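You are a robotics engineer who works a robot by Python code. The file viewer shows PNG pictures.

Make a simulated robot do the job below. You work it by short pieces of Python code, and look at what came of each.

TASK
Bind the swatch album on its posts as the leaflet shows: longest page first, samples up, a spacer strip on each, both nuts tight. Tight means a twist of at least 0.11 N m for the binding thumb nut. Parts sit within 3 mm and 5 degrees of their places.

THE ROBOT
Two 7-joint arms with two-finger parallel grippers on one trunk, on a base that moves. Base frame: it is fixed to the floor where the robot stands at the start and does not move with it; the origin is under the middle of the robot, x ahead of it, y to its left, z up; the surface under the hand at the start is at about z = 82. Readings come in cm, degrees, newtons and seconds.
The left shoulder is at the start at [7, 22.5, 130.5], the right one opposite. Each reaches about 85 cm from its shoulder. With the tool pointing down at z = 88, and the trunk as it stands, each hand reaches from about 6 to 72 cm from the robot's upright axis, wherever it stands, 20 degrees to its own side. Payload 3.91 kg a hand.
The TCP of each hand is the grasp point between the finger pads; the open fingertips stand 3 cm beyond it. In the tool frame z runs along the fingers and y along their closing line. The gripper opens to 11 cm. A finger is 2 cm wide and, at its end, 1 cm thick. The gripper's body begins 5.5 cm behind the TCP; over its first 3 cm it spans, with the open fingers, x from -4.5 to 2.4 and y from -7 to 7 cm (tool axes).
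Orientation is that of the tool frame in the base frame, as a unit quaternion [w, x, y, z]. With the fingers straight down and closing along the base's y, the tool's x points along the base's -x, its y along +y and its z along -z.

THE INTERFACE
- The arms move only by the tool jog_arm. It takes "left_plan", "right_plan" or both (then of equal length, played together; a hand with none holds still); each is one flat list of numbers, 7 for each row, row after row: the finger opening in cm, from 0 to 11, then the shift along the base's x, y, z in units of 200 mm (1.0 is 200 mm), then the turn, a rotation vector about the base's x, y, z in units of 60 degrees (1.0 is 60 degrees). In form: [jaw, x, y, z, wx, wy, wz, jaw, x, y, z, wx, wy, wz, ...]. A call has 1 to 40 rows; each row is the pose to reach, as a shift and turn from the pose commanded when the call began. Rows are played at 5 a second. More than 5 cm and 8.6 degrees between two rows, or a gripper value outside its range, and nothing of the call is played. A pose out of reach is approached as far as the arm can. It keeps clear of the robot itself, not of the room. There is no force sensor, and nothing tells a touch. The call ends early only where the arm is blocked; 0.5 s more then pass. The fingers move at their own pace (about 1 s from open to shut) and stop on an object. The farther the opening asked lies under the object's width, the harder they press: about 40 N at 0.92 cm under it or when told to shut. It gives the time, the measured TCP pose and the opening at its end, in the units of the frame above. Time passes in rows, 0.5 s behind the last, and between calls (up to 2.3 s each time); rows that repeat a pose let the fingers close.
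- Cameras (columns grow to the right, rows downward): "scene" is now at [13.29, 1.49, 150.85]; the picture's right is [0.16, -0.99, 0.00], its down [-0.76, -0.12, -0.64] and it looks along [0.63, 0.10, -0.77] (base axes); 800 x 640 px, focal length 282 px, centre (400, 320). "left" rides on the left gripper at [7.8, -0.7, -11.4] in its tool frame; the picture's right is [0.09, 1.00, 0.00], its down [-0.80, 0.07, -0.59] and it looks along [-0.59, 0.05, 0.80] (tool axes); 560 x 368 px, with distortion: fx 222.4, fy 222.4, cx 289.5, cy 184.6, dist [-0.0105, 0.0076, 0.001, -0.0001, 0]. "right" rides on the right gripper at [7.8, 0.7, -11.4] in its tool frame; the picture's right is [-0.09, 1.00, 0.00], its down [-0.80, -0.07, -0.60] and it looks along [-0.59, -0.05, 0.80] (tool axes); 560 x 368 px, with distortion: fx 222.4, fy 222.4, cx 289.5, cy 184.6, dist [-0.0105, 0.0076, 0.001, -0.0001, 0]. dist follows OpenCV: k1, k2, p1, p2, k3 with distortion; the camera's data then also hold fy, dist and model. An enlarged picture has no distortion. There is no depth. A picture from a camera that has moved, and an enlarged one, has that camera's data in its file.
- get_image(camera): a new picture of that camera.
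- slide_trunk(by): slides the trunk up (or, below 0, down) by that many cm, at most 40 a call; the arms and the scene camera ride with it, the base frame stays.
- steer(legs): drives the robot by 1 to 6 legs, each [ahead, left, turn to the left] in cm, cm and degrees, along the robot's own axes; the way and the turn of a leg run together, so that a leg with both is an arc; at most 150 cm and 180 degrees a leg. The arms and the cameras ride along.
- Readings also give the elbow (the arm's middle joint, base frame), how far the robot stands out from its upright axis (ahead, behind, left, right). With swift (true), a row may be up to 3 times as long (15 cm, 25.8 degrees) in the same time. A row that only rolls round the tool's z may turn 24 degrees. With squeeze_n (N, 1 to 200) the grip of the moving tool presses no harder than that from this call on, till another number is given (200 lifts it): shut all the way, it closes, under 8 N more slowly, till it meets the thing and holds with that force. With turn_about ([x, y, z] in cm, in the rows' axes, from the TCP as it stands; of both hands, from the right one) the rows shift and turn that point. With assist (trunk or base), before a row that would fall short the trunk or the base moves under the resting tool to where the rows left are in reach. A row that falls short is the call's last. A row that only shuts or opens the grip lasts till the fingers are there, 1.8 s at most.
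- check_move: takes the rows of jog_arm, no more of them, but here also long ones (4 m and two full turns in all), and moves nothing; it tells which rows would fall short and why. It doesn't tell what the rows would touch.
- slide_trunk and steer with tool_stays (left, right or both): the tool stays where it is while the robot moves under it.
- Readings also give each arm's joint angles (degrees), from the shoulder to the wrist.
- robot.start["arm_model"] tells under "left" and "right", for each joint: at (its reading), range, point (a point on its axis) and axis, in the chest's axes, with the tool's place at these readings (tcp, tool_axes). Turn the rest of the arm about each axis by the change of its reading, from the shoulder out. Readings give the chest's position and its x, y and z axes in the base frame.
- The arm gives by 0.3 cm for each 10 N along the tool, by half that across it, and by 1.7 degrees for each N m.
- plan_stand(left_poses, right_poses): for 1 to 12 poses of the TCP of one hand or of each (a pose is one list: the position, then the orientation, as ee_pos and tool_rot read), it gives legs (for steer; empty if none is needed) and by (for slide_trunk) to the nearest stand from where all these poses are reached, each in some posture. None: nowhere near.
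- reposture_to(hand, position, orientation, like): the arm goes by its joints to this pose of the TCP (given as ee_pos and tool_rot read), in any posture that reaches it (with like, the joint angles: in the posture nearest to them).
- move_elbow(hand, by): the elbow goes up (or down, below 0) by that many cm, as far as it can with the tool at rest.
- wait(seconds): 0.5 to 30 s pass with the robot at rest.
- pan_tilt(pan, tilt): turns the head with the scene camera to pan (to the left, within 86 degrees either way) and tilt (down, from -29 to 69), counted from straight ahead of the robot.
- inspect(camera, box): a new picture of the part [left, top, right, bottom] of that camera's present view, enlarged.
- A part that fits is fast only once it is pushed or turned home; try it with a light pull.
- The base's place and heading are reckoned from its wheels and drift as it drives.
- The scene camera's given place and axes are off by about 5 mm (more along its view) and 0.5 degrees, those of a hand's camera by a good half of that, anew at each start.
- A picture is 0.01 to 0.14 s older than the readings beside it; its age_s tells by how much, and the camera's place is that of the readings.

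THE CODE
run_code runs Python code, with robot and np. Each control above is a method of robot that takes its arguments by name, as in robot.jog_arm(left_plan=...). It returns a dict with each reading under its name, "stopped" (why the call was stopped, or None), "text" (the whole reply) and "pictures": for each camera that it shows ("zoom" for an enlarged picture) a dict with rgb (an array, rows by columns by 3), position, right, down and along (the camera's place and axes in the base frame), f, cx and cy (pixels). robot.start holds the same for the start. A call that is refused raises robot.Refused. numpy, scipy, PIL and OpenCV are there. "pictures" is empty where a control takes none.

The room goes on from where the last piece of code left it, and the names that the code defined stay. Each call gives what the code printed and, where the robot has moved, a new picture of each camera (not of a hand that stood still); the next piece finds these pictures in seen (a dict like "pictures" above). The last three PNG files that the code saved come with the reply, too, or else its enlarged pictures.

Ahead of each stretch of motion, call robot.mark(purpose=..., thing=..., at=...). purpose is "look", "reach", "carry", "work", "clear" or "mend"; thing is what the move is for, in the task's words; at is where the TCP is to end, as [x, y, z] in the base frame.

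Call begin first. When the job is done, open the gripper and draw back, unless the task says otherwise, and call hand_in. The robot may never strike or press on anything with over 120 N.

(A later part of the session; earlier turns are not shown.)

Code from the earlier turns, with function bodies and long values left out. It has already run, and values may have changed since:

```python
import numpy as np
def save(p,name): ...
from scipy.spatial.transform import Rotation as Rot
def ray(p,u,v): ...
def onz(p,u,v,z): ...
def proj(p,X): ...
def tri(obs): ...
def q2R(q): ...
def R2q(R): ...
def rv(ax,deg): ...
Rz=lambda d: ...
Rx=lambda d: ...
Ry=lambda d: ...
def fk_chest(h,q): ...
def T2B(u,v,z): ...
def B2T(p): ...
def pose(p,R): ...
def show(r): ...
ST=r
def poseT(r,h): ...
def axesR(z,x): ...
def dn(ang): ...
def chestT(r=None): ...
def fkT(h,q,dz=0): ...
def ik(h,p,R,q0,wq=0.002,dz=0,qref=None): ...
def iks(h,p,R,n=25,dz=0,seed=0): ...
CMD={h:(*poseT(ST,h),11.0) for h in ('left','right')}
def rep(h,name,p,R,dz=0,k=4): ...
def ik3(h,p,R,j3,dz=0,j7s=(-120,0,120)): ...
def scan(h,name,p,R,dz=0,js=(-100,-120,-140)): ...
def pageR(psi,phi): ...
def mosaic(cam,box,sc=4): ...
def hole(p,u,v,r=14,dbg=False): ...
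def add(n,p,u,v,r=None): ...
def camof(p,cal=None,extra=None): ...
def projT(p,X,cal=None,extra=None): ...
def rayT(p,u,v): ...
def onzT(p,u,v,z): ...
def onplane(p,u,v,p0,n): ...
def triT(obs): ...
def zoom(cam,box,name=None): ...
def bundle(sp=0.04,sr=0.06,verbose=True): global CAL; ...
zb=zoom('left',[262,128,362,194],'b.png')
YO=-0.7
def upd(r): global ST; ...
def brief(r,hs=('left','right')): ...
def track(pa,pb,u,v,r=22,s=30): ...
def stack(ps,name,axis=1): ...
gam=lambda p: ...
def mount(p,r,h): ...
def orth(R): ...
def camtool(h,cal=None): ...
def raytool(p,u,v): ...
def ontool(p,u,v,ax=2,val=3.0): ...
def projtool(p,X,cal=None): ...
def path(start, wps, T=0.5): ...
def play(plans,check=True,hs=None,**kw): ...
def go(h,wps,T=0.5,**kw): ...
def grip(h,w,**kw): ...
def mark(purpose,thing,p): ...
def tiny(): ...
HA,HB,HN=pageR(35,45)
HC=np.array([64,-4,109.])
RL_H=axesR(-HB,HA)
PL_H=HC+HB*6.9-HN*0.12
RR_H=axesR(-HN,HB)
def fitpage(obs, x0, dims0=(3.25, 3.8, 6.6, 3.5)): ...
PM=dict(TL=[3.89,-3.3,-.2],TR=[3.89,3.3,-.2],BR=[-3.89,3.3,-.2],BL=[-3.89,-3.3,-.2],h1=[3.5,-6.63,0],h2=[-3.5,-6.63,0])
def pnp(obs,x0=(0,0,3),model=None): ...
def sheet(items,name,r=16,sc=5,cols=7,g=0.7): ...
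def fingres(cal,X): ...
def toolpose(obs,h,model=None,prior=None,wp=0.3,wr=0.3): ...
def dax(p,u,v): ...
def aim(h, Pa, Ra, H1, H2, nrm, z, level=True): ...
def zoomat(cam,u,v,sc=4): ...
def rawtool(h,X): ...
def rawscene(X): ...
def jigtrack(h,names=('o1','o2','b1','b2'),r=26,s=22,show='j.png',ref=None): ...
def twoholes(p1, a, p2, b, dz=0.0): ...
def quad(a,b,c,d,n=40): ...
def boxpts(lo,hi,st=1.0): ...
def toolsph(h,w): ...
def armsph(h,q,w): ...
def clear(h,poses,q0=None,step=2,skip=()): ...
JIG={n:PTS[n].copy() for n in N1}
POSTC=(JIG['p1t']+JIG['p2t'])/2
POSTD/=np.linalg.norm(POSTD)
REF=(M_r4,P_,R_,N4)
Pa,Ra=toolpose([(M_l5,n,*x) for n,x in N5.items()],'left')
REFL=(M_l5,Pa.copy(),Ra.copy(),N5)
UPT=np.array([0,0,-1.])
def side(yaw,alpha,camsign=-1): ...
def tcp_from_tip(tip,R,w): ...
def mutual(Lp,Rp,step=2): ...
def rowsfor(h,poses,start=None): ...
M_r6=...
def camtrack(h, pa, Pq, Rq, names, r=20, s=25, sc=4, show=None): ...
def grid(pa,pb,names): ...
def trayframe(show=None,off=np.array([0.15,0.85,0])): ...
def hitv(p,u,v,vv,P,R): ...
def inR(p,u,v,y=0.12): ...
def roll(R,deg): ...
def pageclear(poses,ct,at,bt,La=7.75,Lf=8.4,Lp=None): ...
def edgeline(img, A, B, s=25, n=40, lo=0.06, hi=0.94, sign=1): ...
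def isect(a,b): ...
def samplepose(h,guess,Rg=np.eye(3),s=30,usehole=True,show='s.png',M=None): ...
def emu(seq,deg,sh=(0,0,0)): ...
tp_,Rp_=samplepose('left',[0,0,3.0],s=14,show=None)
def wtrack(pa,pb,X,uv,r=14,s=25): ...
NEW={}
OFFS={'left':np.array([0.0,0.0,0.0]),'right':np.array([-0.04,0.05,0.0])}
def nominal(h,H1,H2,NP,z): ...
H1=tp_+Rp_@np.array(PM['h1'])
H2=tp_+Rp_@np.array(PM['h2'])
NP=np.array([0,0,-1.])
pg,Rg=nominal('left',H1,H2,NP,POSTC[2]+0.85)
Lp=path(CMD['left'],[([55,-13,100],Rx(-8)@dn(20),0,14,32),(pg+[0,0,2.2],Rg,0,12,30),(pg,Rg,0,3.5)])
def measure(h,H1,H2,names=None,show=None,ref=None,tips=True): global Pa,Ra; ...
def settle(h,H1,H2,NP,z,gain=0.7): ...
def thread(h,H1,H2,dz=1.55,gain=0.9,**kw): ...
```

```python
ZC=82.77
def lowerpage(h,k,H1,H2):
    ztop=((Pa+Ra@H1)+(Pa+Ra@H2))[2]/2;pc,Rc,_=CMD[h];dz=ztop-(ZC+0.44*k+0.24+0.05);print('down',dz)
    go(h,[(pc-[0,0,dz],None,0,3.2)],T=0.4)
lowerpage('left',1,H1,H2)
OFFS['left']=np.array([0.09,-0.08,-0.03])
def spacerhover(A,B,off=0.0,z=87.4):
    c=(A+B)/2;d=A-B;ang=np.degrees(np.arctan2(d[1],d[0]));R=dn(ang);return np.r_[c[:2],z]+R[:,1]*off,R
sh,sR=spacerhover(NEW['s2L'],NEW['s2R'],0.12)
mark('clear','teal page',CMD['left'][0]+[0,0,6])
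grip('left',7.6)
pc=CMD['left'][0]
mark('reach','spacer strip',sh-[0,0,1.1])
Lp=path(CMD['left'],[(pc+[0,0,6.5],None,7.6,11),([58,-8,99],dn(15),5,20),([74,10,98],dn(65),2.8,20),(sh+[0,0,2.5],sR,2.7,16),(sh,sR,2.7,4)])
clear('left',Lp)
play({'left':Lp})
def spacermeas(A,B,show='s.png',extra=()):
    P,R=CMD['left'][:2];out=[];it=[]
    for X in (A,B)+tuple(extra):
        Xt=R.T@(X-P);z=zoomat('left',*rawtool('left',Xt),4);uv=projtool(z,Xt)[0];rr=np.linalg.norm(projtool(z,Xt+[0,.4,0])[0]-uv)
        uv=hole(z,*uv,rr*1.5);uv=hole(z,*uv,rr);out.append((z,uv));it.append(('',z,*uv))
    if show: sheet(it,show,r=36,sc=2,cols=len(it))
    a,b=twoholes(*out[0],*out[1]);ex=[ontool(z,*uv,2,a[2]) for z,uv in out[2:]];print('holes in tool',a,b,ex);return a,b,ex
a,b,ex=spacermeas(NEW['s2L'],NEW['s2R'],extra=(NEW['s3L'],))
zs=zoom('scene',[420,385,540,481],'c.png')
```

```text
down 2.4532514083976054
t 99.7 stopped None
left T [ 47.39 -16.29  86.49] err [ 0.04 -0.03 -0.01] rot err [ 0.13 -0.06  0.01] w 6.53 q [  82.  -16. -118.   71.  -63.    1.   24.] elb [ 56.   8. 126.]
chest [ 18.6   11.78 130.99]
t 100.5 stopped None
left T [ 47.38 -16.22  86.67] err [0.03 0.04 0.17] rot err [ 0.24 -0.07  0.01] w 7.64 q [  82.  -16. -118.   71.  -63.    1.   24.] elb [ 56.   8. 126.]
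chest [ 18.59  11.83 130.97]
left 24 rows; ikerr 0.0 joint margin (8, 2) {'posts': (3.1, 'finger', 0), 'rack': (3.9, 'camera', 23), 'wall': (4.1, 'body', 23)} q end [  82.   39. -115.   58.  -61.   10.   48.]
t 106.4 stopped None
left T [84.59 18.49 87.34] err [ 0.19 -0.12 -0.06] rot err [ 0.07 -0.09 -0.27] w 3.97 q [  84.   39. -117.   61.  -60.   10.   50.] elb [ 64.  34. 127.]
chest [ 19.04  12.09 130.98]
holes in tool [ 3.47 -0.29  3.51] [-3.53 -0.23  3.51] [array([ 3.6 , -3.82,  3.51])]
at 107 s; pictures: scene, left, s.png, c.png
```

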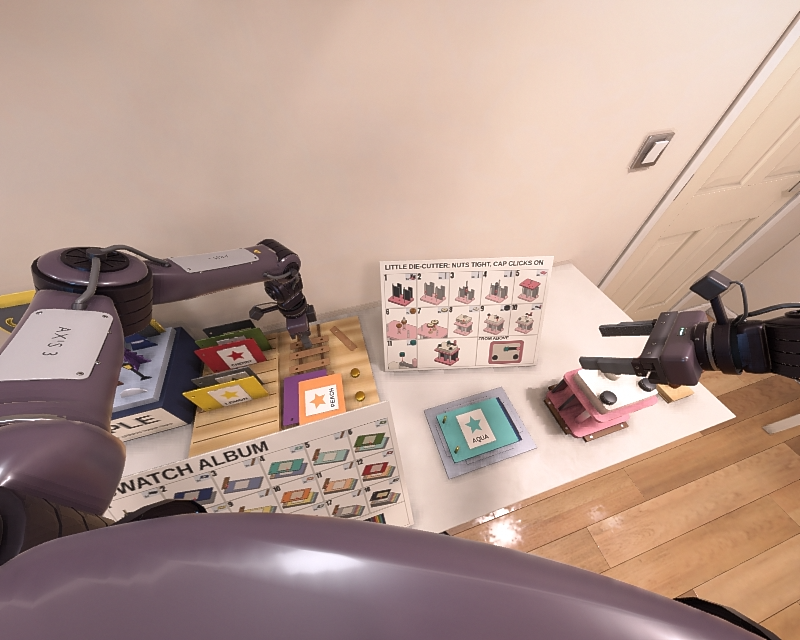

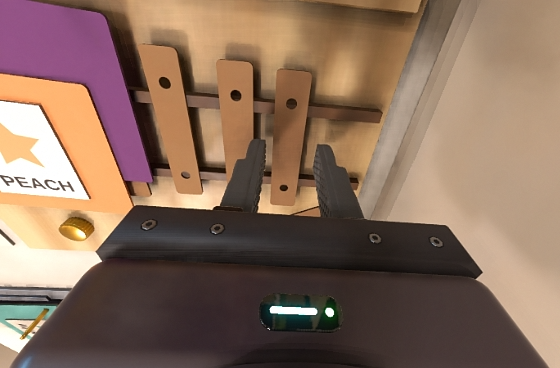

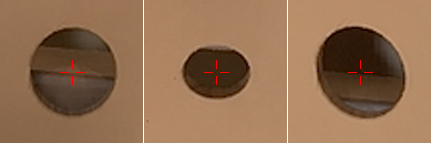

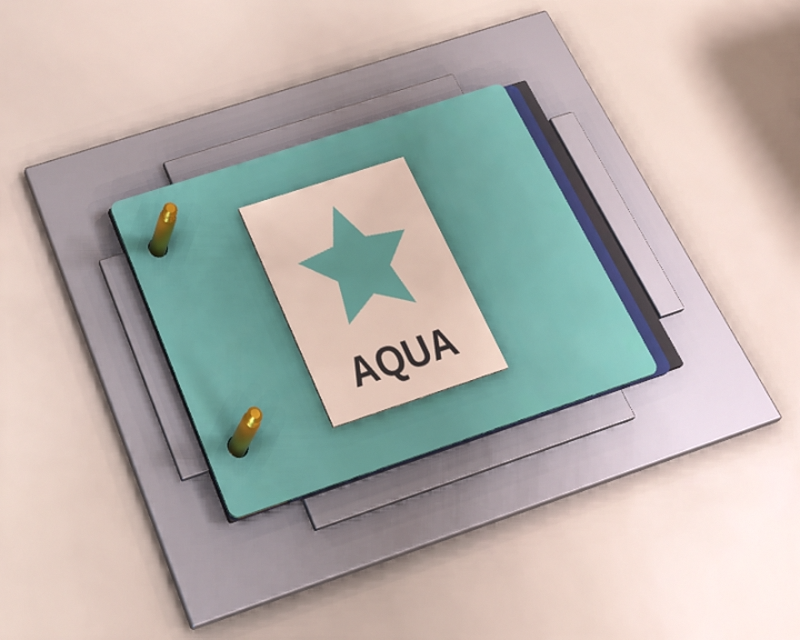

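```python
_path=path
def path(start,wps,T=0.5):
    P=_path(start,wps,T);W=[p[2] for p in P];out=[];cur=start[2]
    marks=[start[2]]+[wp[2] for wp in wps if wp[2] is not None];fin=W[-1]
    for p,R,w in P:
        if abs(w-cur)>=0.45 and (abs(w-fin)>=0.45 or w==fin): cur=w
        elif abs(w-fin)<0.45 and abs(cur-fin)>=0.31: cur=fin
        out.append((p,R,cur))
    return out
z=zoom('left',[245,125,338,186],'a.png')
print(robot.get_image(camera='left')['text'])
```

```text
taken
at 107 s; pictures: a.png
```

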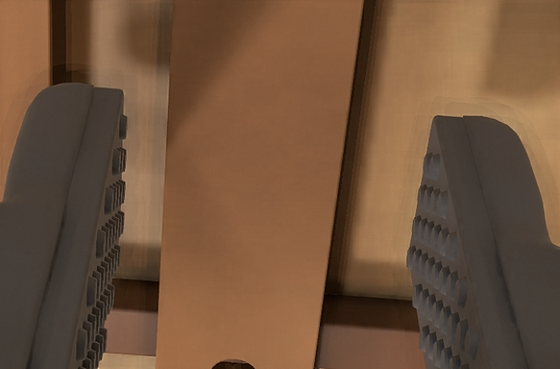

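```python
pc,Rc,_=CMD['left']
R1=Rc@Rz(-0.4);p1=pc+Rc@np.array([0,-0.09,0.25])
play({'left':[(p1,R1,2.7)]*3},check=False)
a,b,ex=spacermeas(NEW['s2L'],NEW['s2R'],extra=(NEW['s3L'],),show=None)
z=zoom('left',[235,125,328,186],'a.png')
```

```text
t 109.5 stopped None
left T [84.51 18.56 87.13] err [ 0.2  -0.05 -0.02] rot err [-0.16  0.01 -0.03] w 2.69 q [  84.   40. -117.   61.  -60.   10.   51.] elb [ 64.  35. 127.]
chest [ 19.03  12.11 130.98]
holes in tool [ 3.37 -0.07  3.39] [-3.63 -0.13  3.39] [array([ 3.6 , -3.71,  3.39])]
at 110 s; pictures: scene, left, a.png
```

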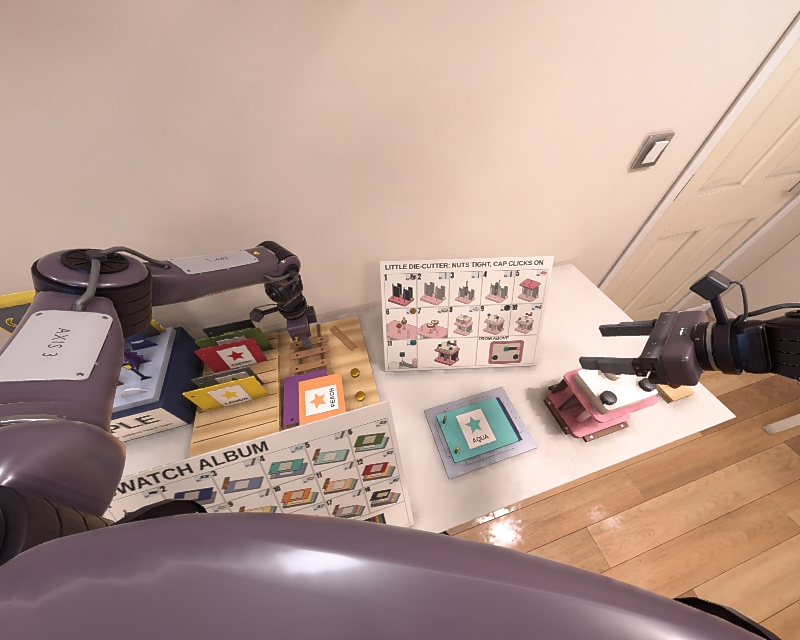

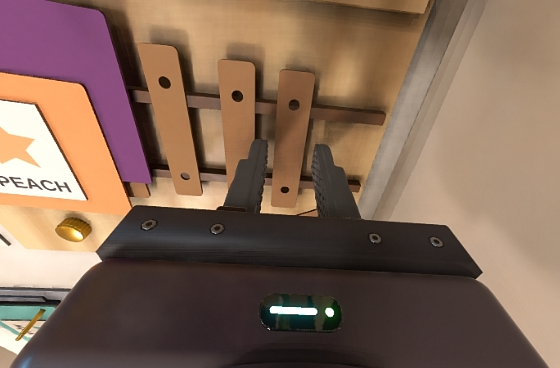

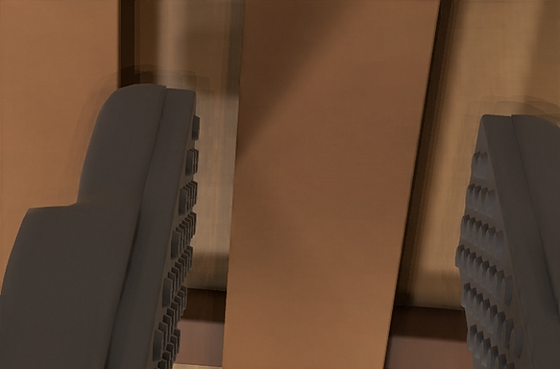

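```python
def takespacer(a,b,w=None,dy=0.0):
    pc,Rc,w0=CMD['left'];g=pc+Rc@np.array([0,dy,(a[2]+b[2])/2-2.52])
    go('left',[(g,None,w,2.5)],T=0.3);grip('left',0,squeeze_n=15)
    z=zoom('left',[220,90,370,208]);G=[]
    for X in ([a[0],0,2.52],[b[0],0,2.52]):
        uv=projtool(z,np.array(X))[0];rr=np.linalg.norm(projtool(z,np.array(X)+[0,.4,0])[0]-uv);G.append(hole(z,*hole(z,*uv,rr*1.4),rr))
    A,B=twoholes(z,G[0],z,G[1]);print('held',ST['left_width'],A,B);return A,B
def carryspacer(A,B,via=None):
    pc,Rc,_=CMD['left'];pg,Rg=nominal('left',A,B,UPT,POSTC[2]+0.8)
    mark('carry','spacer strip',pg-[0,0,3])
    via=via or [([72,5,97],dn(55),0,20),([57,-9,97],dn(12),0,20)]
    Lp=path(CMD['left'],[(pc+[-0.2,0,3.5],None,0,8)]+via+[(pg+[0,0,2.0],Rg,0,13),(pg,Rg,0,3.5)])
    clear('left',Lp,skip=('posts',));r=play({'left':Lp})
    if r is None: return
    return spacerinhand(A,B)
def spacerinhand(A,B):
    z=zoom('left',[220,90,370,208]);G=[]
    for X in (A,B):
        uv=projtool(z,np.array(X))[0];rr=np.linalg.norm(projtool(z,np.array(X)+[0,.4,0])[0]-uv);G.append(hole(z,*uv,rr))
    A2,B2=twoholes(z,G[0],z,G[1]);print('in hand now',A2,B2)
    measure('left',A,B,names=('o1','o2','b1','b2','lb1','o3'),ref=REFL,show='j.png');return A2,B2
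SH1,SH2=takespacer(a,b)
if 2.0<ST['left_width']<2.3: carryspacer(SH1,SH2)
```

```text
t 110.6 stopped None
left T [84.38 18.68 86.31] err [0.07 0.08 0.03] rot err [-0.15  0.17 -0.19] w 2.75 q [  82.   39. -117.   60.  -59.   10.   50.] elb [ 64.  34. 127.]
chest [ 19.04  12.1  130.98]
t 112.1 stopped None
left T [84.38 18.5  86.27] err [ 0.07 -0.1  -0.01] rot err [-0.14  0.34 -0.03] w 2.13 q [  82.   38. -117.   59.  -59.   11.   50.] elb [ 64.  34. 127.]
chest [ 18.99  12.09 130.98]
held 2.13 [ 3.38 -0.02  2.53] [-3.62 -0.02  2.53]
left 23 rows; ikerr 0.0 joint margin (14, 5) {'rack': (3.2, 'camera', 0), 'wall': (4.2, 'body', 0)} q end [  88.   -3. -116.   92.  -64.   -3.   31.]
t 117.1 stopped None
left T [47.64 -9.77 90.51] err [ 0.14 -0.16  0.07] rot err [-0.12 -0.11  0.12] w 2.13 q [  90.   -3. -117.   93.  -63.   -2.   32.] elb [ 60.  13. 130.]
chest [ 18.82  11.78 130.93]
in hand now [ 3.37 -0.02  2.53] [-3.63 -0.01  2.53]
tool by jig [47.64 -9.63 90.41] minus cmd [ 0.13 -0.03 -0.03] [ 0.14 -0.1   0.23] res 1.3
['o1', 'o2', 'b1', 'b2', 'lb1'] holes minus posts [0.06 0.07 0.81] [0.04 0.04 0.8 ]
at 117 s; pictures: scene, left, j.png, tips.png
```

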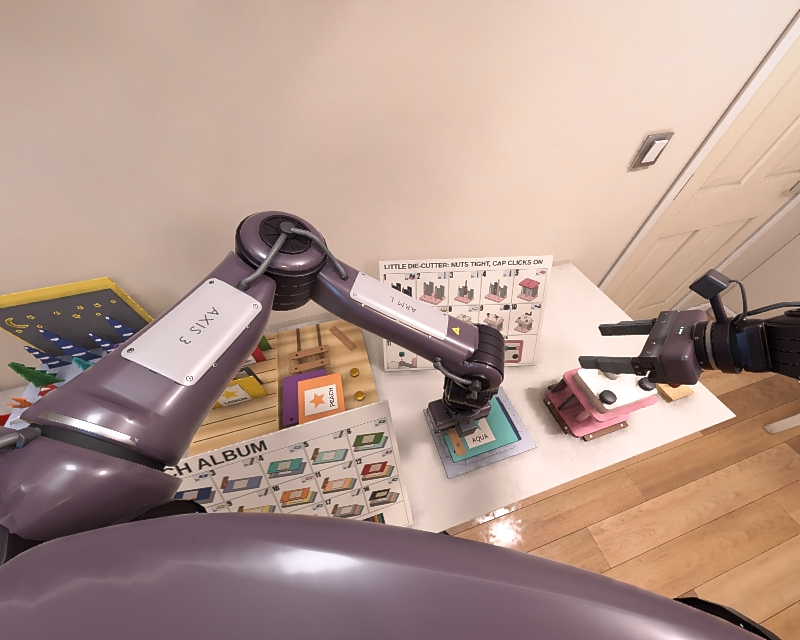

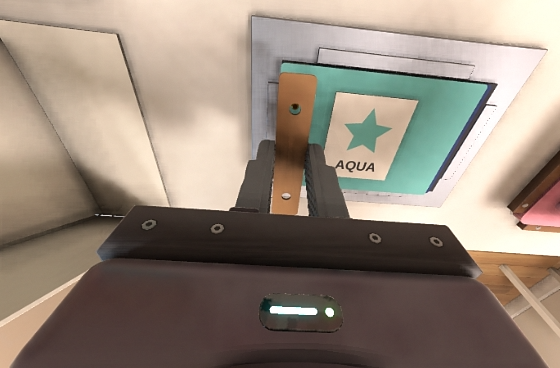

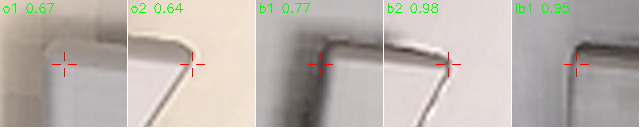

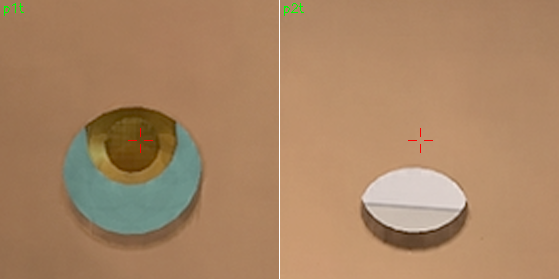

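```python
def thread(h,H1,H2,depth=1.15,gain=0.85,de=(0,0),**kw):
    e=((Pa+Ra@H1-JIG['p1t'])+(Pa+Ra@H2-JIG['p2t']))/2;dz=e[2]+depth;e=e+np.r_[de,0];pc,Rc,_=CMD[h];p1=pc-gain*e*[1,1,0]
    play({h:[(p1,Rc,0)]+path((p1,Rc,0),[(p1+[0,0,-dz],None,0,2.2)],T=0.3)},check=False)
    measure(h,H1,H2,**kw)
KL=dict(names=('o1','o2','b1','b2','lb1','o3'),ref=REFL)
thread('left',SH1,SH2,de=(0.02,-0.04),**KL)
```

```text
t 118.8 stopped None
left T [47.56 -9.71 88.56] err [ 0.12 -0.09  0.07] rot err [-0.11  0.01  0.12] w 2.13 q [  88.   -4. -119.   91.  -61.   -3.   31.] elb [ 60.  13. 129.]
chest [ 18.83  11.78 130.93]
tool by jig [47.49 -9.59 88.45] minus cmd [ 0.05  0.03 -0.04] [ 0.11 -0.01  0.25] res 1.7
['o1', 'b1', 'b2', 'lb1'] holes minus posts [-0.09  0.12 -1.16] [-0.11  0.09 -1.16]
at 119 s; pictures: scene, left, tips.png
```

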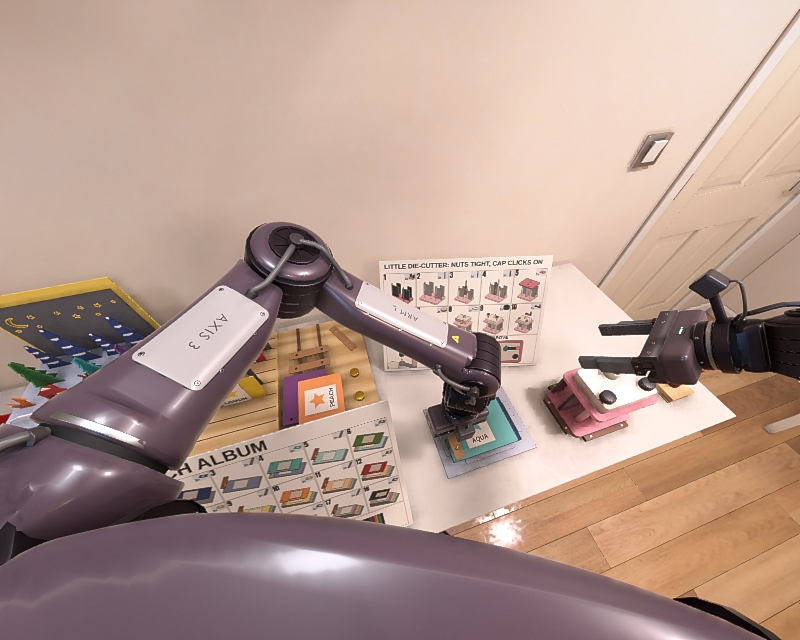

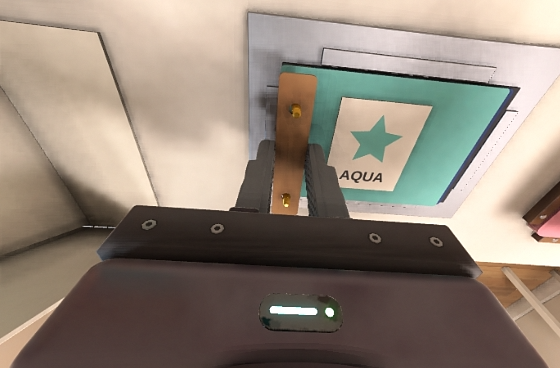

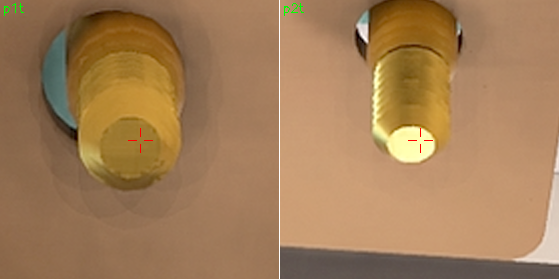

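```python
def lowerspacer(k,dxy=(0,0)):
    pc,Rc,_=CMD['left'];dz=Pa[2]-2.94-(ZC+0.44*k+0.24+0.08);print('down',dz)
    if dz>0.05: go('left',[(pc+np.r_[dxy,-dz],None,0,3)],T=0.4)
    mark('clear','spacer strip',CMD['left'][0]+[0,0,6]);grip('left',3.0)
def torack(name,u,v):
    pc=CMD['left'][0];hv=np.array([u,v,98.6])
    mark('reach',name,[u,v,95.6])
    Lp=path(CMD['left'],[(pc+[0,0,5],None,3,10),([58,-6,99],dn(15),3,20),([max(u-8,68),20,103],dn(70),2.4,22),(hv+[0,-1,2.0],dn(90+YO),2.4,18),(hv,None,2.4,5)])
    clear('left',Lp,skip=('posts',));return play({'left':Lp})
lowerspacer(1,(0.03,-0.04))
torack('green page',85.1,36.45)
zl=zoom('left',[205,20,375,210],'a.png');zs=zoom('scene',[420,385,540,481],'c.png')
```

```text
down 1.9786768316106418
t 120.3 stopped None
left T [47.5  -9.74 86.63] err [ 0.03 -0.08  0.12] rot err [0.25 0.21 0.34] w 2.13 q [  86.   -6. -120.   88.  -60.   -3.   30.] elb [ 59.  12. 127.]
chest [ 18.85  11.8  130.93]
t 121.2 stopped None
left T [47.28 -9.82 86.64] err [-0.2  -0.16  0.13] rot err [0.25 0.21 0.34] w 3.01 q [  85.   -6. -120.   88.  -60.   -3.   30.] elb [ 59.  12. 128.]
chest [ 18.82  11.78 130.93]
left 23 rows; ikerr 0.0 joint margin (8, 5) {'diorama': (1.8, 'camera', 22), 'rack': (3.8, 'finger', 22), 'wall': (3.4, 'body', 22)} q end [ 103.   64. -124.   69.  -71.   13.   31.]
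t 126.8 stopped None
left T [85.15 36.43 98.76] err [ 0.05 -0.02  0.16] rot err [ 0.19  0.31 -0.09] w 2.44 q [ 105.   64. -125.   71.  -72.   13.   33.] elb [ 59.  47. 133.]
chest [ 18.93  12.21 130.75]
at 127 s; pictures: scene, left, a.png, c.png
```

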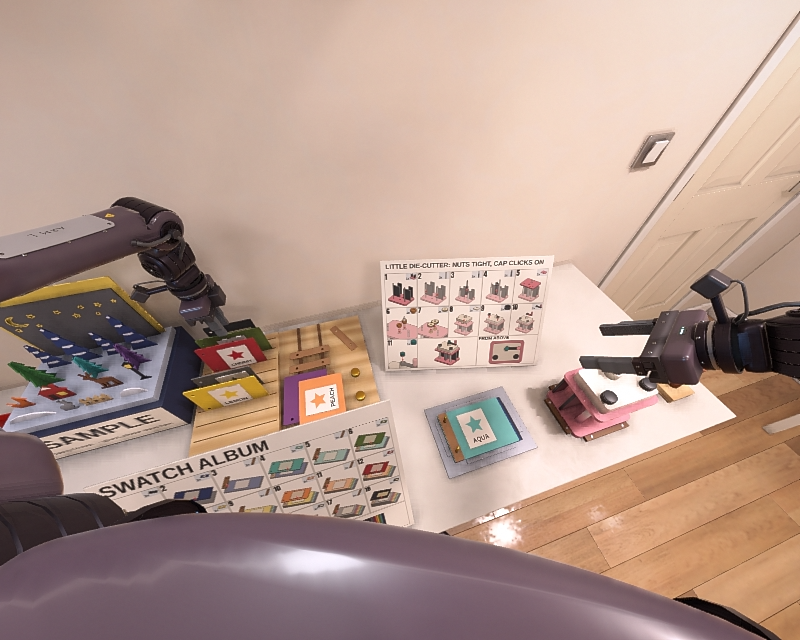

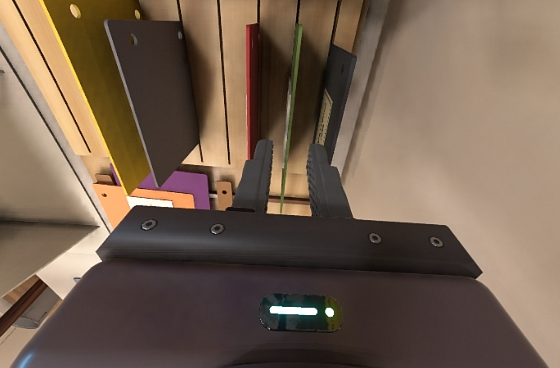

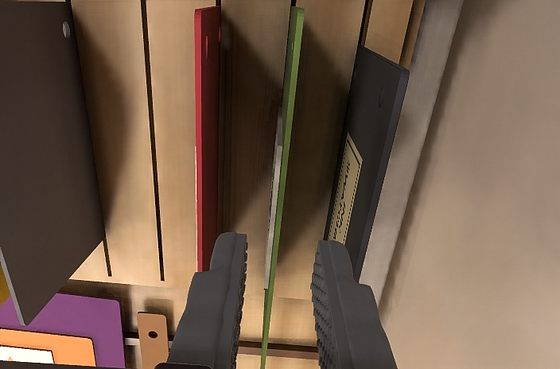

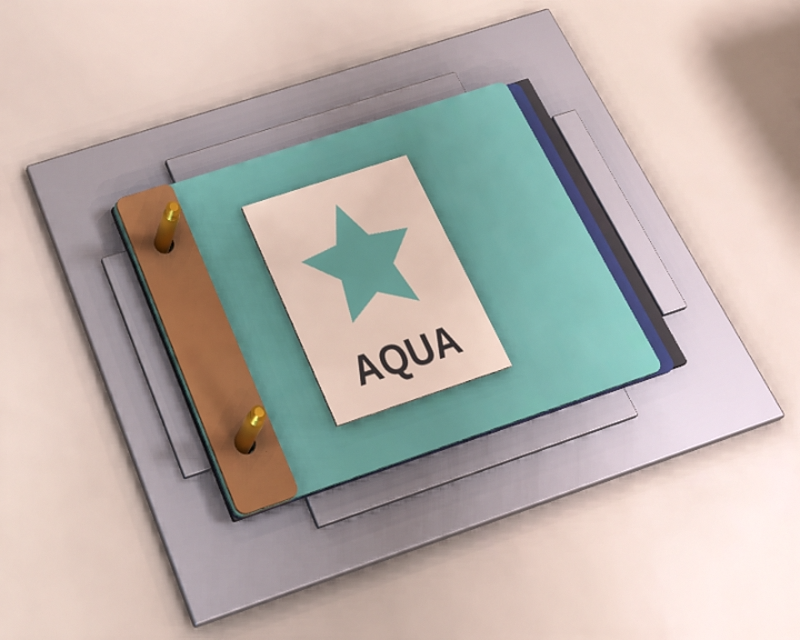

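```python
zb['cam']='scene';print('backdrop',triT([(zb,441,82),(M_r6,1109,516)]))
def rackgrab(z,A,B,ztop=93.82,zg=95.55):
    pc,Rc,_=CMD['left'];zt=(poseT(ST,'left')[0][2]+pc[2])/2-ztop
    a_=ontool(z,*A,2,zt);b_=ontool(z,*B,2,zt);y0=np.interp(0,[b_[0],a_[0]],[b_[1],a_[1]]);yaw=np.degrees((a_[1]-b_[1])/(a_[0]-b_[0]));print('edge',a_,b_,y0,yaw)
    g=pc+Rc[:,1]*y0*0.85;g[2]=zg
    go('left',[(g,Rc@Rz(yaw),None,5)],T=0.4);grip('left',0,squeeze_n=200)
def tohandover(name,out=(0,-7,12.5)):
    p0=CMD['left'][0];mark('carry',name,PL_H)
    L=path(CMD['left'],[(p0+[0,0,3.5],None,0,6),(p0+np.array(out),Rx(-12)@CMD['left'][1],0,16),(PL_H,RL_H,0,18)])
    Rr=path(CMD['right'],[(None,None,None,-1.0),(HC+HN*8+HB*0.2,RR_H,8.0,14,35)])
    clear('left',L,skip=('rack',));clear('right',Rr);mutual(L,Rr)
    r=play({'left':L,'right':Rr})
    if r: return samplepose('right',[0.2,-0.2,8.1],s=32)
rackgrab(zl,(301,10),(263,368))
res=tohandover('green page')
```

```text
backdrop (array([ 75.25,  37.3 , 105.19]), array([5.99, 5.99]))
edge [ 7.6  -0.06  4.86] [-7.25 -0.21  4.86] -0.1385077280483231 0.5893111844960635
t 128.0 stopped None
left T [85.   36.38 95.51] err [ 0.02 -0.07 -0.04] rot err [ 0.15 -0.17  0.01] w 2.44 q [ 100.   64. -125.   71.  -67.   12.   33.] elb [ 60.  46. 132.]
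chest [ 18.92  12.22 130.75]
t 128.8 stopped None
left T [85.01 36.41 95.53] err [ 0.03 -0.04 -0.02] rot err [ 0.15 -0.17  0.01] w 0.08 q [ 100.   64. -125.   71.  -67.   12.   33.] elb [ 60.  46. 132.]
chest [ 18.93  12.21 130.75]
left 19 rows; ikerr 0.0 joint margin (0, 5) {'diorama': (1.8, 'camera', 0), 'wall': (3.5, 'body', 4)} q end [ 98.  37. -95.  77. -78.  50. 107.]
right 18 rows; ikerr 0.0 joint margin (13, 4) {} q end [ 114.   45. -111.  125.  -35.   -3.  -70.]
arm to arm (9.0, 'finger', 'finger', 18)
t 133.2 stopped None
left T [ 68.23  -1.29 113.92] err [ 0.16 -0.13  0.13] rot err [-0.08  0.19  0.25] w 0.08 q [ 104.   38. -104.   81.  -69.   54.  114.] elb [ 64.  34. 136.]
right T [ 59.27  -7.28 115.06] err [-0.21 -0.12  0.26] rot err [-0.57  0.3  -0.02] w 7.97 q [ 117.   45. -113.  126.  -34.   -3.  -69.] elb [ 24. -38. 140.]
chest [ 19.09  12.17 130.82]
pose in tool [0.05 0.27 8.32] deg [ 0.44  0.15 -0.26] res 0.1
inliers [np.float64(1.0), np.float64(1.0), np.float64(1.0), np.float64(1.0)]
pose in tool [0.04 0.27 8.36] deg [ 0.17 -0.17 -0.33] res 0.7
at 133 s; pictures: scene, right, left, s.png
```

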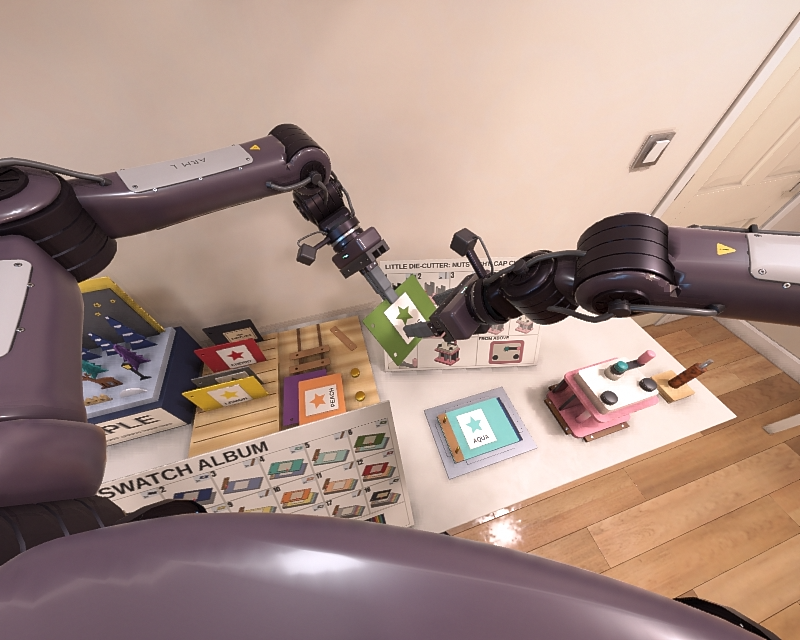

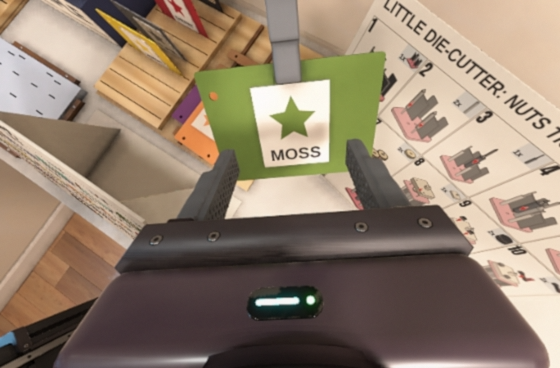

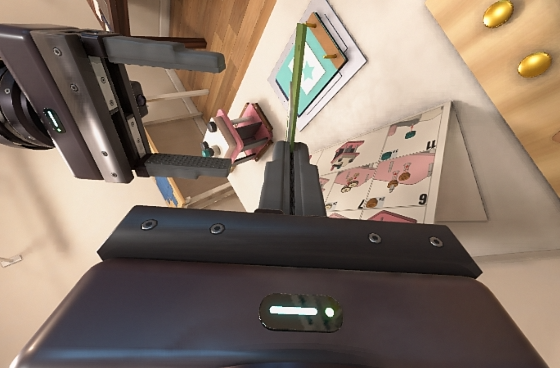

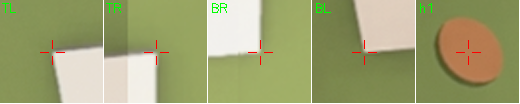

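```python
def touch(h,res,name,zc):
    t_,R_=res;p0,R0,w0=CMD[h];R1=R0@Rot.from_rotvec(0.6*Rot.from_matrix(R_).as_rotvec()).as_matrix()
    p1=p0+R0@(t_*[1,0.8,1])-R1[:,2]*zc
    mark('reach',name+', by its sample',p1)
    go(h,[(p1-R1[:,2]*1.0,R1,7.6,7),(p1,R1,7.6,2.5)])
    return samplepose(h,[0,0,3.0],s=25,show=None)
res=touch('right',res,'green page',2.98)
z2=zoom('left',[255,15,348,76]);zl1_=zoom('left',[250,45,343,106]);stack([gam(z2),gam(zl1_)],'a.png')
```

```text
t 135.0 stopped None
right T [ 62.57  -5.3  111.12] err [-0.18 -0.16  0.09] rot err [-0.41  0.12  0.03] w 7.52 q [ 110.   37. -114.  119.  -30.   -7.  -71.] elb [ 29. -36. 139.]
chest [ 19.11  12.15 130.82]
pose in tool [0.05 0.02 3.04] deg [0.32 0.31 0.11] res 0.2
inliers [np.float64(1.0), np.float64(1.0), np.float64(1.0), np.float64(1.0)]
pose in tool [0.03 0.02 3.07] deg [0.08 0.09 0.05] res 0.9
at 135 s; pictures: scene, right, a.png
```

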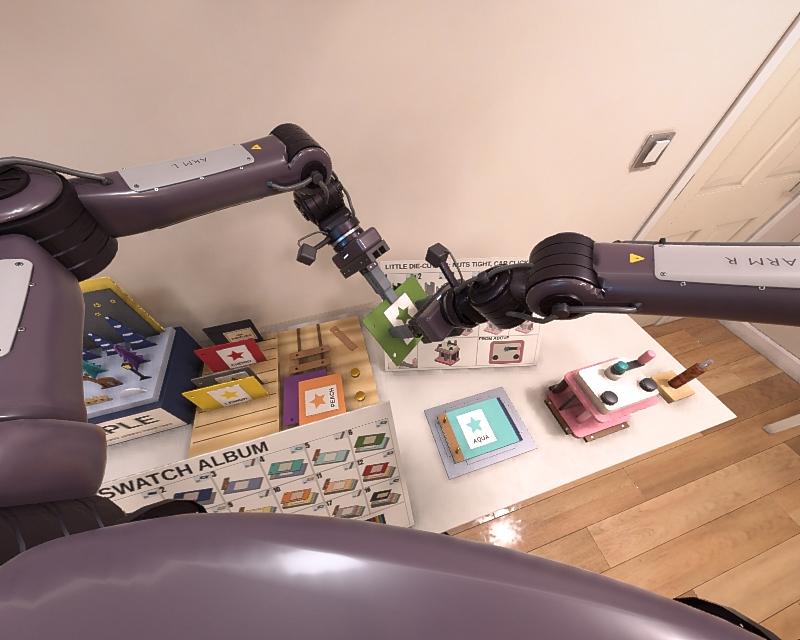

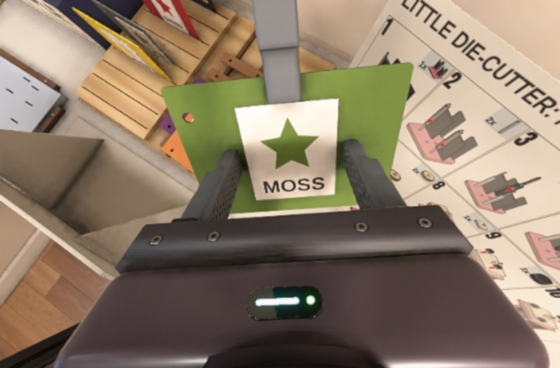

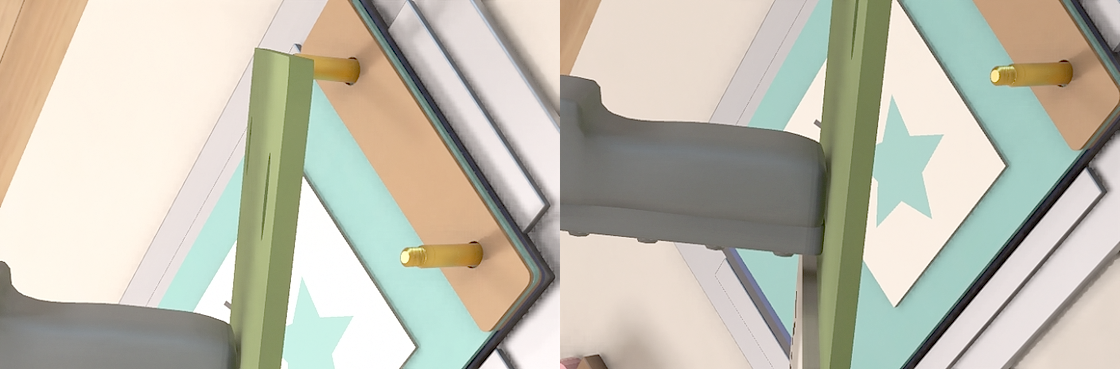

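```python
def pinch(h,res,zc):
    p0,R0,w0=CMD[h];dz=float(np.clip(res[0][2]-zc,0,0.3))
    if dz>0.02:
        p1=p0+R0@np.array([0,0,dz]);play({h:[(p1,R0,w0)]},check=False)
    grip(h,0,squeeze_n=14)
    return samplepose(h,[0,0,3.0],s=16,show=None)
def toposts(name,res,Lwps):
    global H1,H2,NP
    t_,R_=res;H1=t_+R_@np.array(PM['h1']);H2=t_+R_@np.array(PM['h2']);NP=UPT
    pg,Rg=nominal('right',H1,H2,NP,POSTC[2]+0.85);mark('carry',name,pg-[0,0,3])
    pl,Rl,_=CMD['left'];grip('left',1.6)
    L=path(CMD['left'],[(pl+HB*3.5,Rl,1.6,8)]+Lwps)
    Rp=path(CMD['right'],[(None,None,0,-0.7),([53,-15,102],dn(10),0,14,32),(pg+[0,0,2.2],Rg,0,12),(pg,Rg,0,3.5)])
    clear('left',L);clear('right',Rp,skip=('posts',));mutual(L,Rp)
    if play({'left':L,'right':Rp}) is None: return
    t2,R2=samplepose('right',t_,s=10,show=None)
    H1=t2+R2@np.array(PM['h1']);H2=t2+R2@np.array(PM['h2'])
    measure('right',H1,H2,show='j.png')
res=pinch('right',res,2.98)
sh,sR=spacerhover(NEW['s3L'],NEW['s3R'],0.1,z=87.5);sh-=[0.1,0,0]
OFFS['right']=np.array([-0.1,-0.05,0.0])
if 6.35<ST['right_width']<6.7 and res[0][2]<3.1:
    toposts('green page',res,[([77,14,106],dn(100),2.9,16),(sh+[0,0,2.5],sR,2.9,16),(sh,sR,2.9,4)])
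```

```text
t 135.4 stopped None
right T [ 62.58  -5.25 111.11] err [-0.23 -0.14  0.15] rot err [-0.28  0.04  0.05] w 7.52 q [ 110.   37. -114.  119.  -30.   -7.  -71.] elb [ 29. -36. 139.]
chest [ 19.1   12.13 130.82]
t 137.0 stopped None
right T [ 62.58  -5.28 111.09] err [-0.22 -0.18  0.13] rot err [-0.23  0.2  -0.17] w 6.53 q [ 110.   37. -114.  119.  -30.   -7.  -71.] elb [ 29. -36. 139.]
chest [ 19.1   12.14 130.82]
pose in tool [-0.03  0.01  3.04] deg [0.12 0.89 0.18] res 0.2
inliers [np.float64(1.0), np.float64(1.0), np.float64(1.0), np.float64(0.88)]
pose in tool [-0.04  0.01  3.07] deg [-0.07  0.66  0.15] res 0.9
t 138.3 stopped None
left T [ 68.37  -1.31 114.08] err [ 0.3  -0.16  0.29] rot err [-0.28  0.16 -0.07] w 1.56 q [ 104.   38. -104.   81.  -69.   55.  113.] elb [ 64.  34. 136.]
chest [ 19.1   12.13 130.82]
left 20 rows; ikerr 0.0 joint margin (9, 5) {'rack': (4.0, 'camera', 19)} q end [  96.   40. -138.   76.  -48.   14.   65.]
right 22 rows; ikerr 0.0 joint margin (18, 3) {} q end [  99.   29. -129.  112.  -55.   -5.  -37.]
arm to arm (5.1, 'finger', 'finger', 0)
t 143.0 stopped None
left T [80.63 18.98 87.41] err [-0.04  0.1  -0.09] rot err [-0.24  0.1  -0.1 ] w 2.85 q [  90.   44. -125.   76.  -55.    8.   59.] elb [ 64.  37. 130.]
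right T [ 47.32 -16.4   91.15] err [-0.22 -0.17  0.14] rot err [-0.19  0.59  0.26] w 6.53 q [  98.   31. -126.  113.  -58.   -5.  -38.] elb [ 32. -35. 133.]
chest [ 18.95  12.13 130.76]
pose in tool [-0.03  0.    3.04] deg [0.1  0.81 0.14] res 0.3
inliers [np.float64(1.0), np.float64(0.92), np.float64(1.0), np.float64(1.0)]
pose in tool [-0.04  0.    3.07] deg [-0.12  0.59  0.11] res 1.0
tool by jig [ 47.44 -16.31  91.18] minus cmd [-0.09 -0.08  0.17] [-0.22  0.66  0.41] res 1.4
['o1', 'o2', 'b1', 'b2'] holes minus posts [-0.07 -0.01  0.99] [-0.08 -0.07  1.  ]
at 143 s; pictures: scene, right, left, j.png, tips.png
```

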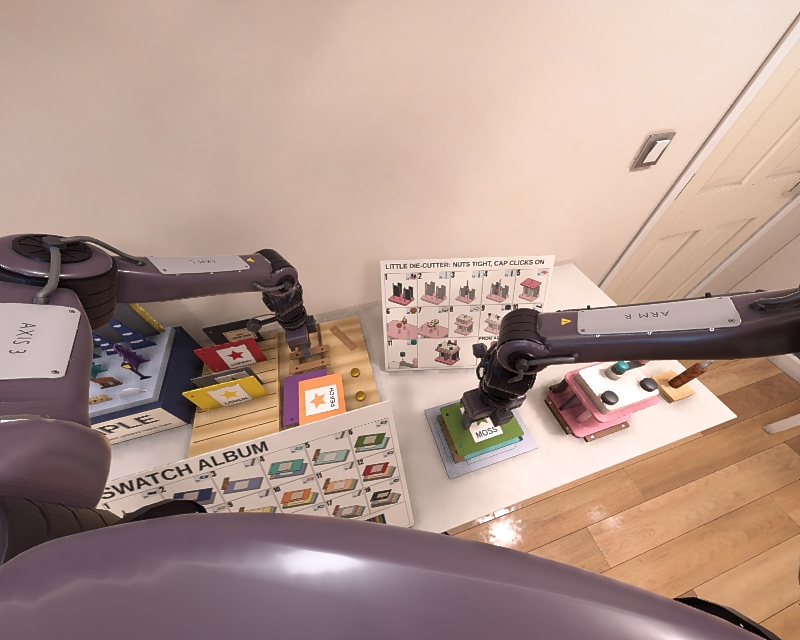

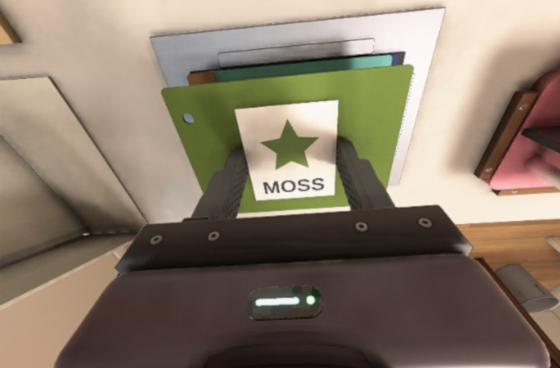

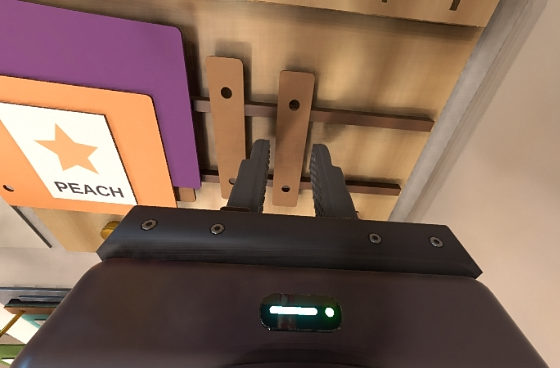

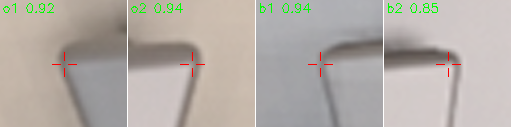

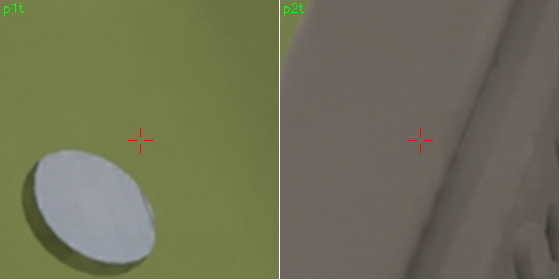

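```python
def errs(H1,H2): return (Pa+Ra@H1-JIG['p1t'])[:2],(Pa+Ra@H2-JIG['p2t'])[:2]
def pageon(h,gain=0.5):
    settle(h,H1,H2,NP,POSTC[2]+0.38,gain);measure(h,H1,H2,show=None)
    e1,e2=errs(H1,H2)
    if np.linalg.norm(e1-e2)<0.09 and np.linalg.norm(e1+e2)/2<0.16:
        thread(h,H1,H2);zoom('scene',[420,385,520,465],'c.png');return True
    print('not threaded')
pageon('right')
```

```text
step [-0.01  0.01 -0.64]
t 143.7 stopped None
right T [ 47.4  -16.33  90.39] err [-0.13 -0.11  0.02] rot err [-0.45  0.47  0.14] w 6.53 q [  97.   30. -127.  112.  -57.   -7.  -38.] elb [ 32. -35. 133.]
chest [ 18.96  12.14 130.76]
tool by jig [ 47.45 -16.23  90.54] minus cmd [-0.07 -0.01  0.16] [-0.55  0.55  0.11] res 1.7
['o1', 'o2', 'b1', 'b2'] holes minus posts [0.03 0.03 0.34] [0.01 0.04 0.3 ]
t 145.2 stopped None
right T [ 47.43 -16.31  88.92] err [-0.08 -0.06  0.02] rot err [-0.45  0.47  0.14] w 6.53 q [  91.   31. -124.  109.  -58.  -10.  -41.] elb [ 32. -35. 131.]
chest [ 19.16  12.2  131.35]
tool by jig [ 47.38 -16.25  88.97] minus cmd [-0.13 -0.    0.07] [-0.48  0.58  0.15] res 1.2
['o1', 'o2', 'b1', 'b2'] holes minus posts [-0.05  0.02 -1.22] [-0.07  0.02 -1.26]
at 145 s; pictures: scene, right, tips.png, c.png
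```

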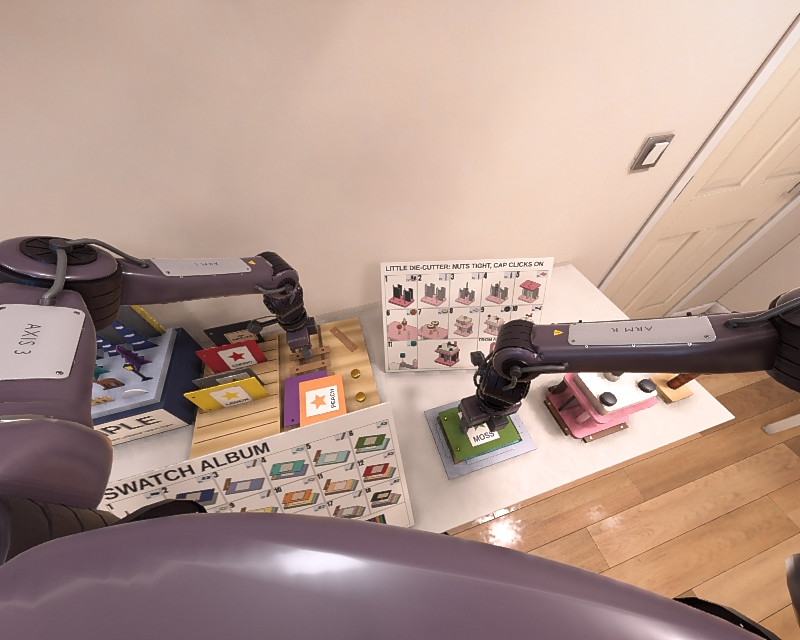

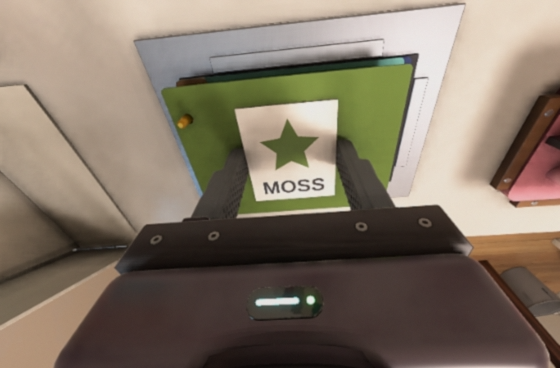

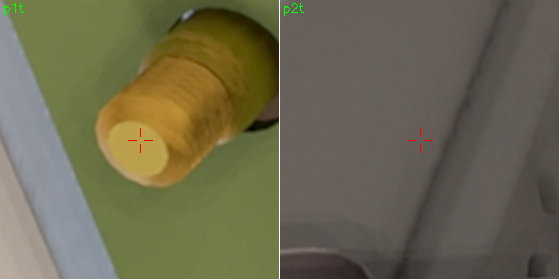

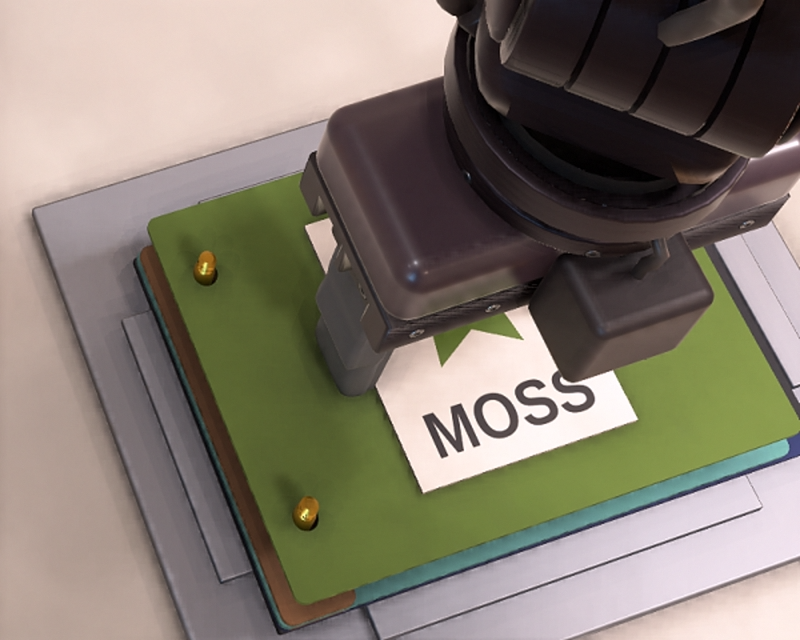

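```python
PARK3=np.array([49,-27,108.])
def rightoff(name,k,R=None,park=None):
    lowerpage('right',k,H1,H2);park=PARK3 if park is None else park
    mark('clear',name,park);grip('right',7.6);pc=CMD['right'][0]
    Rp=path(CMD['right'],[(pc+[0,0,5.5],None,7.6,10),(park,RR_H if R is None else R,8,18,35)]);clear('right',Rp,skip=('posts',));play({'right':Rp})
rightoff('green page',2)
a,b,ex=spacermeas(NEW['s3L'],NEW['s3R'],extra=(NEW['s4L'],),show=None)
y0=(a[1]+b[1])/2
if abs(y0)<0.25 and abs(a[1]-b[1])<0.2:
    mark('reach','spacer strip',CMD['left'][0]-[0,0,1.1])
    SH1,SH2=takespacer(a,b,dy=y0*0.5)
    if 2.0<ST['left_width']<2.3: carryspacer(SH1,SH2)
```

```text
down 1.9023987409050989
t 146.4 stopped None
right T [ 47.33 -16.4   87.06] err [-0.18 -0.16  0.06] rot err [-0.45  0.47  0.14] w 6.53 q [  89.   30. -125.  107.  -56.  -11.  -42.] elb [ 33. -35. 130.]
chest [ 19.16  12.2  131.35]
t 147.2 stopped None
right T [ 47.32 -16.34  87.05] err [-0.18 -0.1   0.05] rot err [-0.1   0.44  0.14] w 7.61 q [  89.   31. -125.  107.  -56.  -11.  -43.] elb [ 32. -35. 130.]
chest [ 19.16  12.2  131.35]
right 14 rows; ikerr 0.0 joint margin (17, 4) {} q end [ 110.   86. -120.  124.  -40.   14. -111.]
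t 151.1 stopped None
right T [ 48.64 -27.2  108.  ] err [-0.36 -0.2   0.  ] rot err [-0.46  0.22 -0.23] w 8.05 q [ 109.   87. -119.  124.  -40.   13. -112.] elb [  4. -39. 132.]
chest [ 18.95  12.07 131.59]
holes in tool [3.34 0.02 3.61] [-3.66  0.01  3.61] [array([ 3.72, -4.39,  3.61])]
t 152.1 stopped None
left T [80.73 18.83 86.36] err [ 0.06 -0.06 -0.05] rot err [-0.24  0.1  -0.1 ] w 2.85 q [  88.   42. -126.   73.  -53.    9.   59.] elb [ 64.  36. 129.]
chest [ 18.95  12.07 131.59]
t 153.8 stopped None
left T [80.74 18.82 86.38] err [ 0.07 -0.07 -0.03] rot err [-0.09 -0.07 -0.1 ] w 2.14 q [  88.   42. -126.   73.  -53.    8.   59.] elb [ 64.  36. 130.]
chest [ 18.95  12.07 131.59]
held 2.14 [ 3.36 -0.02  2.59] [-3.64 -0.02  2.59]
left 22 rows; ikerr 0.0 joint margin (17, 2) {'rack': (3.3, 'camera', 0)} q end [  93.   -6. -121.   93.  -58.    1.   34.]
t 158.8 stopped None
left T [47.59 -9.71 90.63] err [ 0.07 -0.11  0.13] rot err [ 0.11 -0.01  0.03] w 2.14 q [  93.   -6. -120.   93.  -59.    1.   34.] elb [ 59.  12. 132.]
chest [ 18.88  11.88 131.23]
in hand now [ 3.36 -0.02  2.58] [-3.64 -0.02  2.58]
tool by jig [47.6  -9.74 90.47] minus cmd [ 0.08 -0.14 -0.02] [0.4  0.02 0.07] res 1.4
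['o1', 'o2', 'b1', 'b2', 'lb1'] holes minus posts [-0.   -0.04  0.8 ] [-0.02 -0.04  0.81]
at 159 s; pictures: scene, right, left, j.png, tips.png
```

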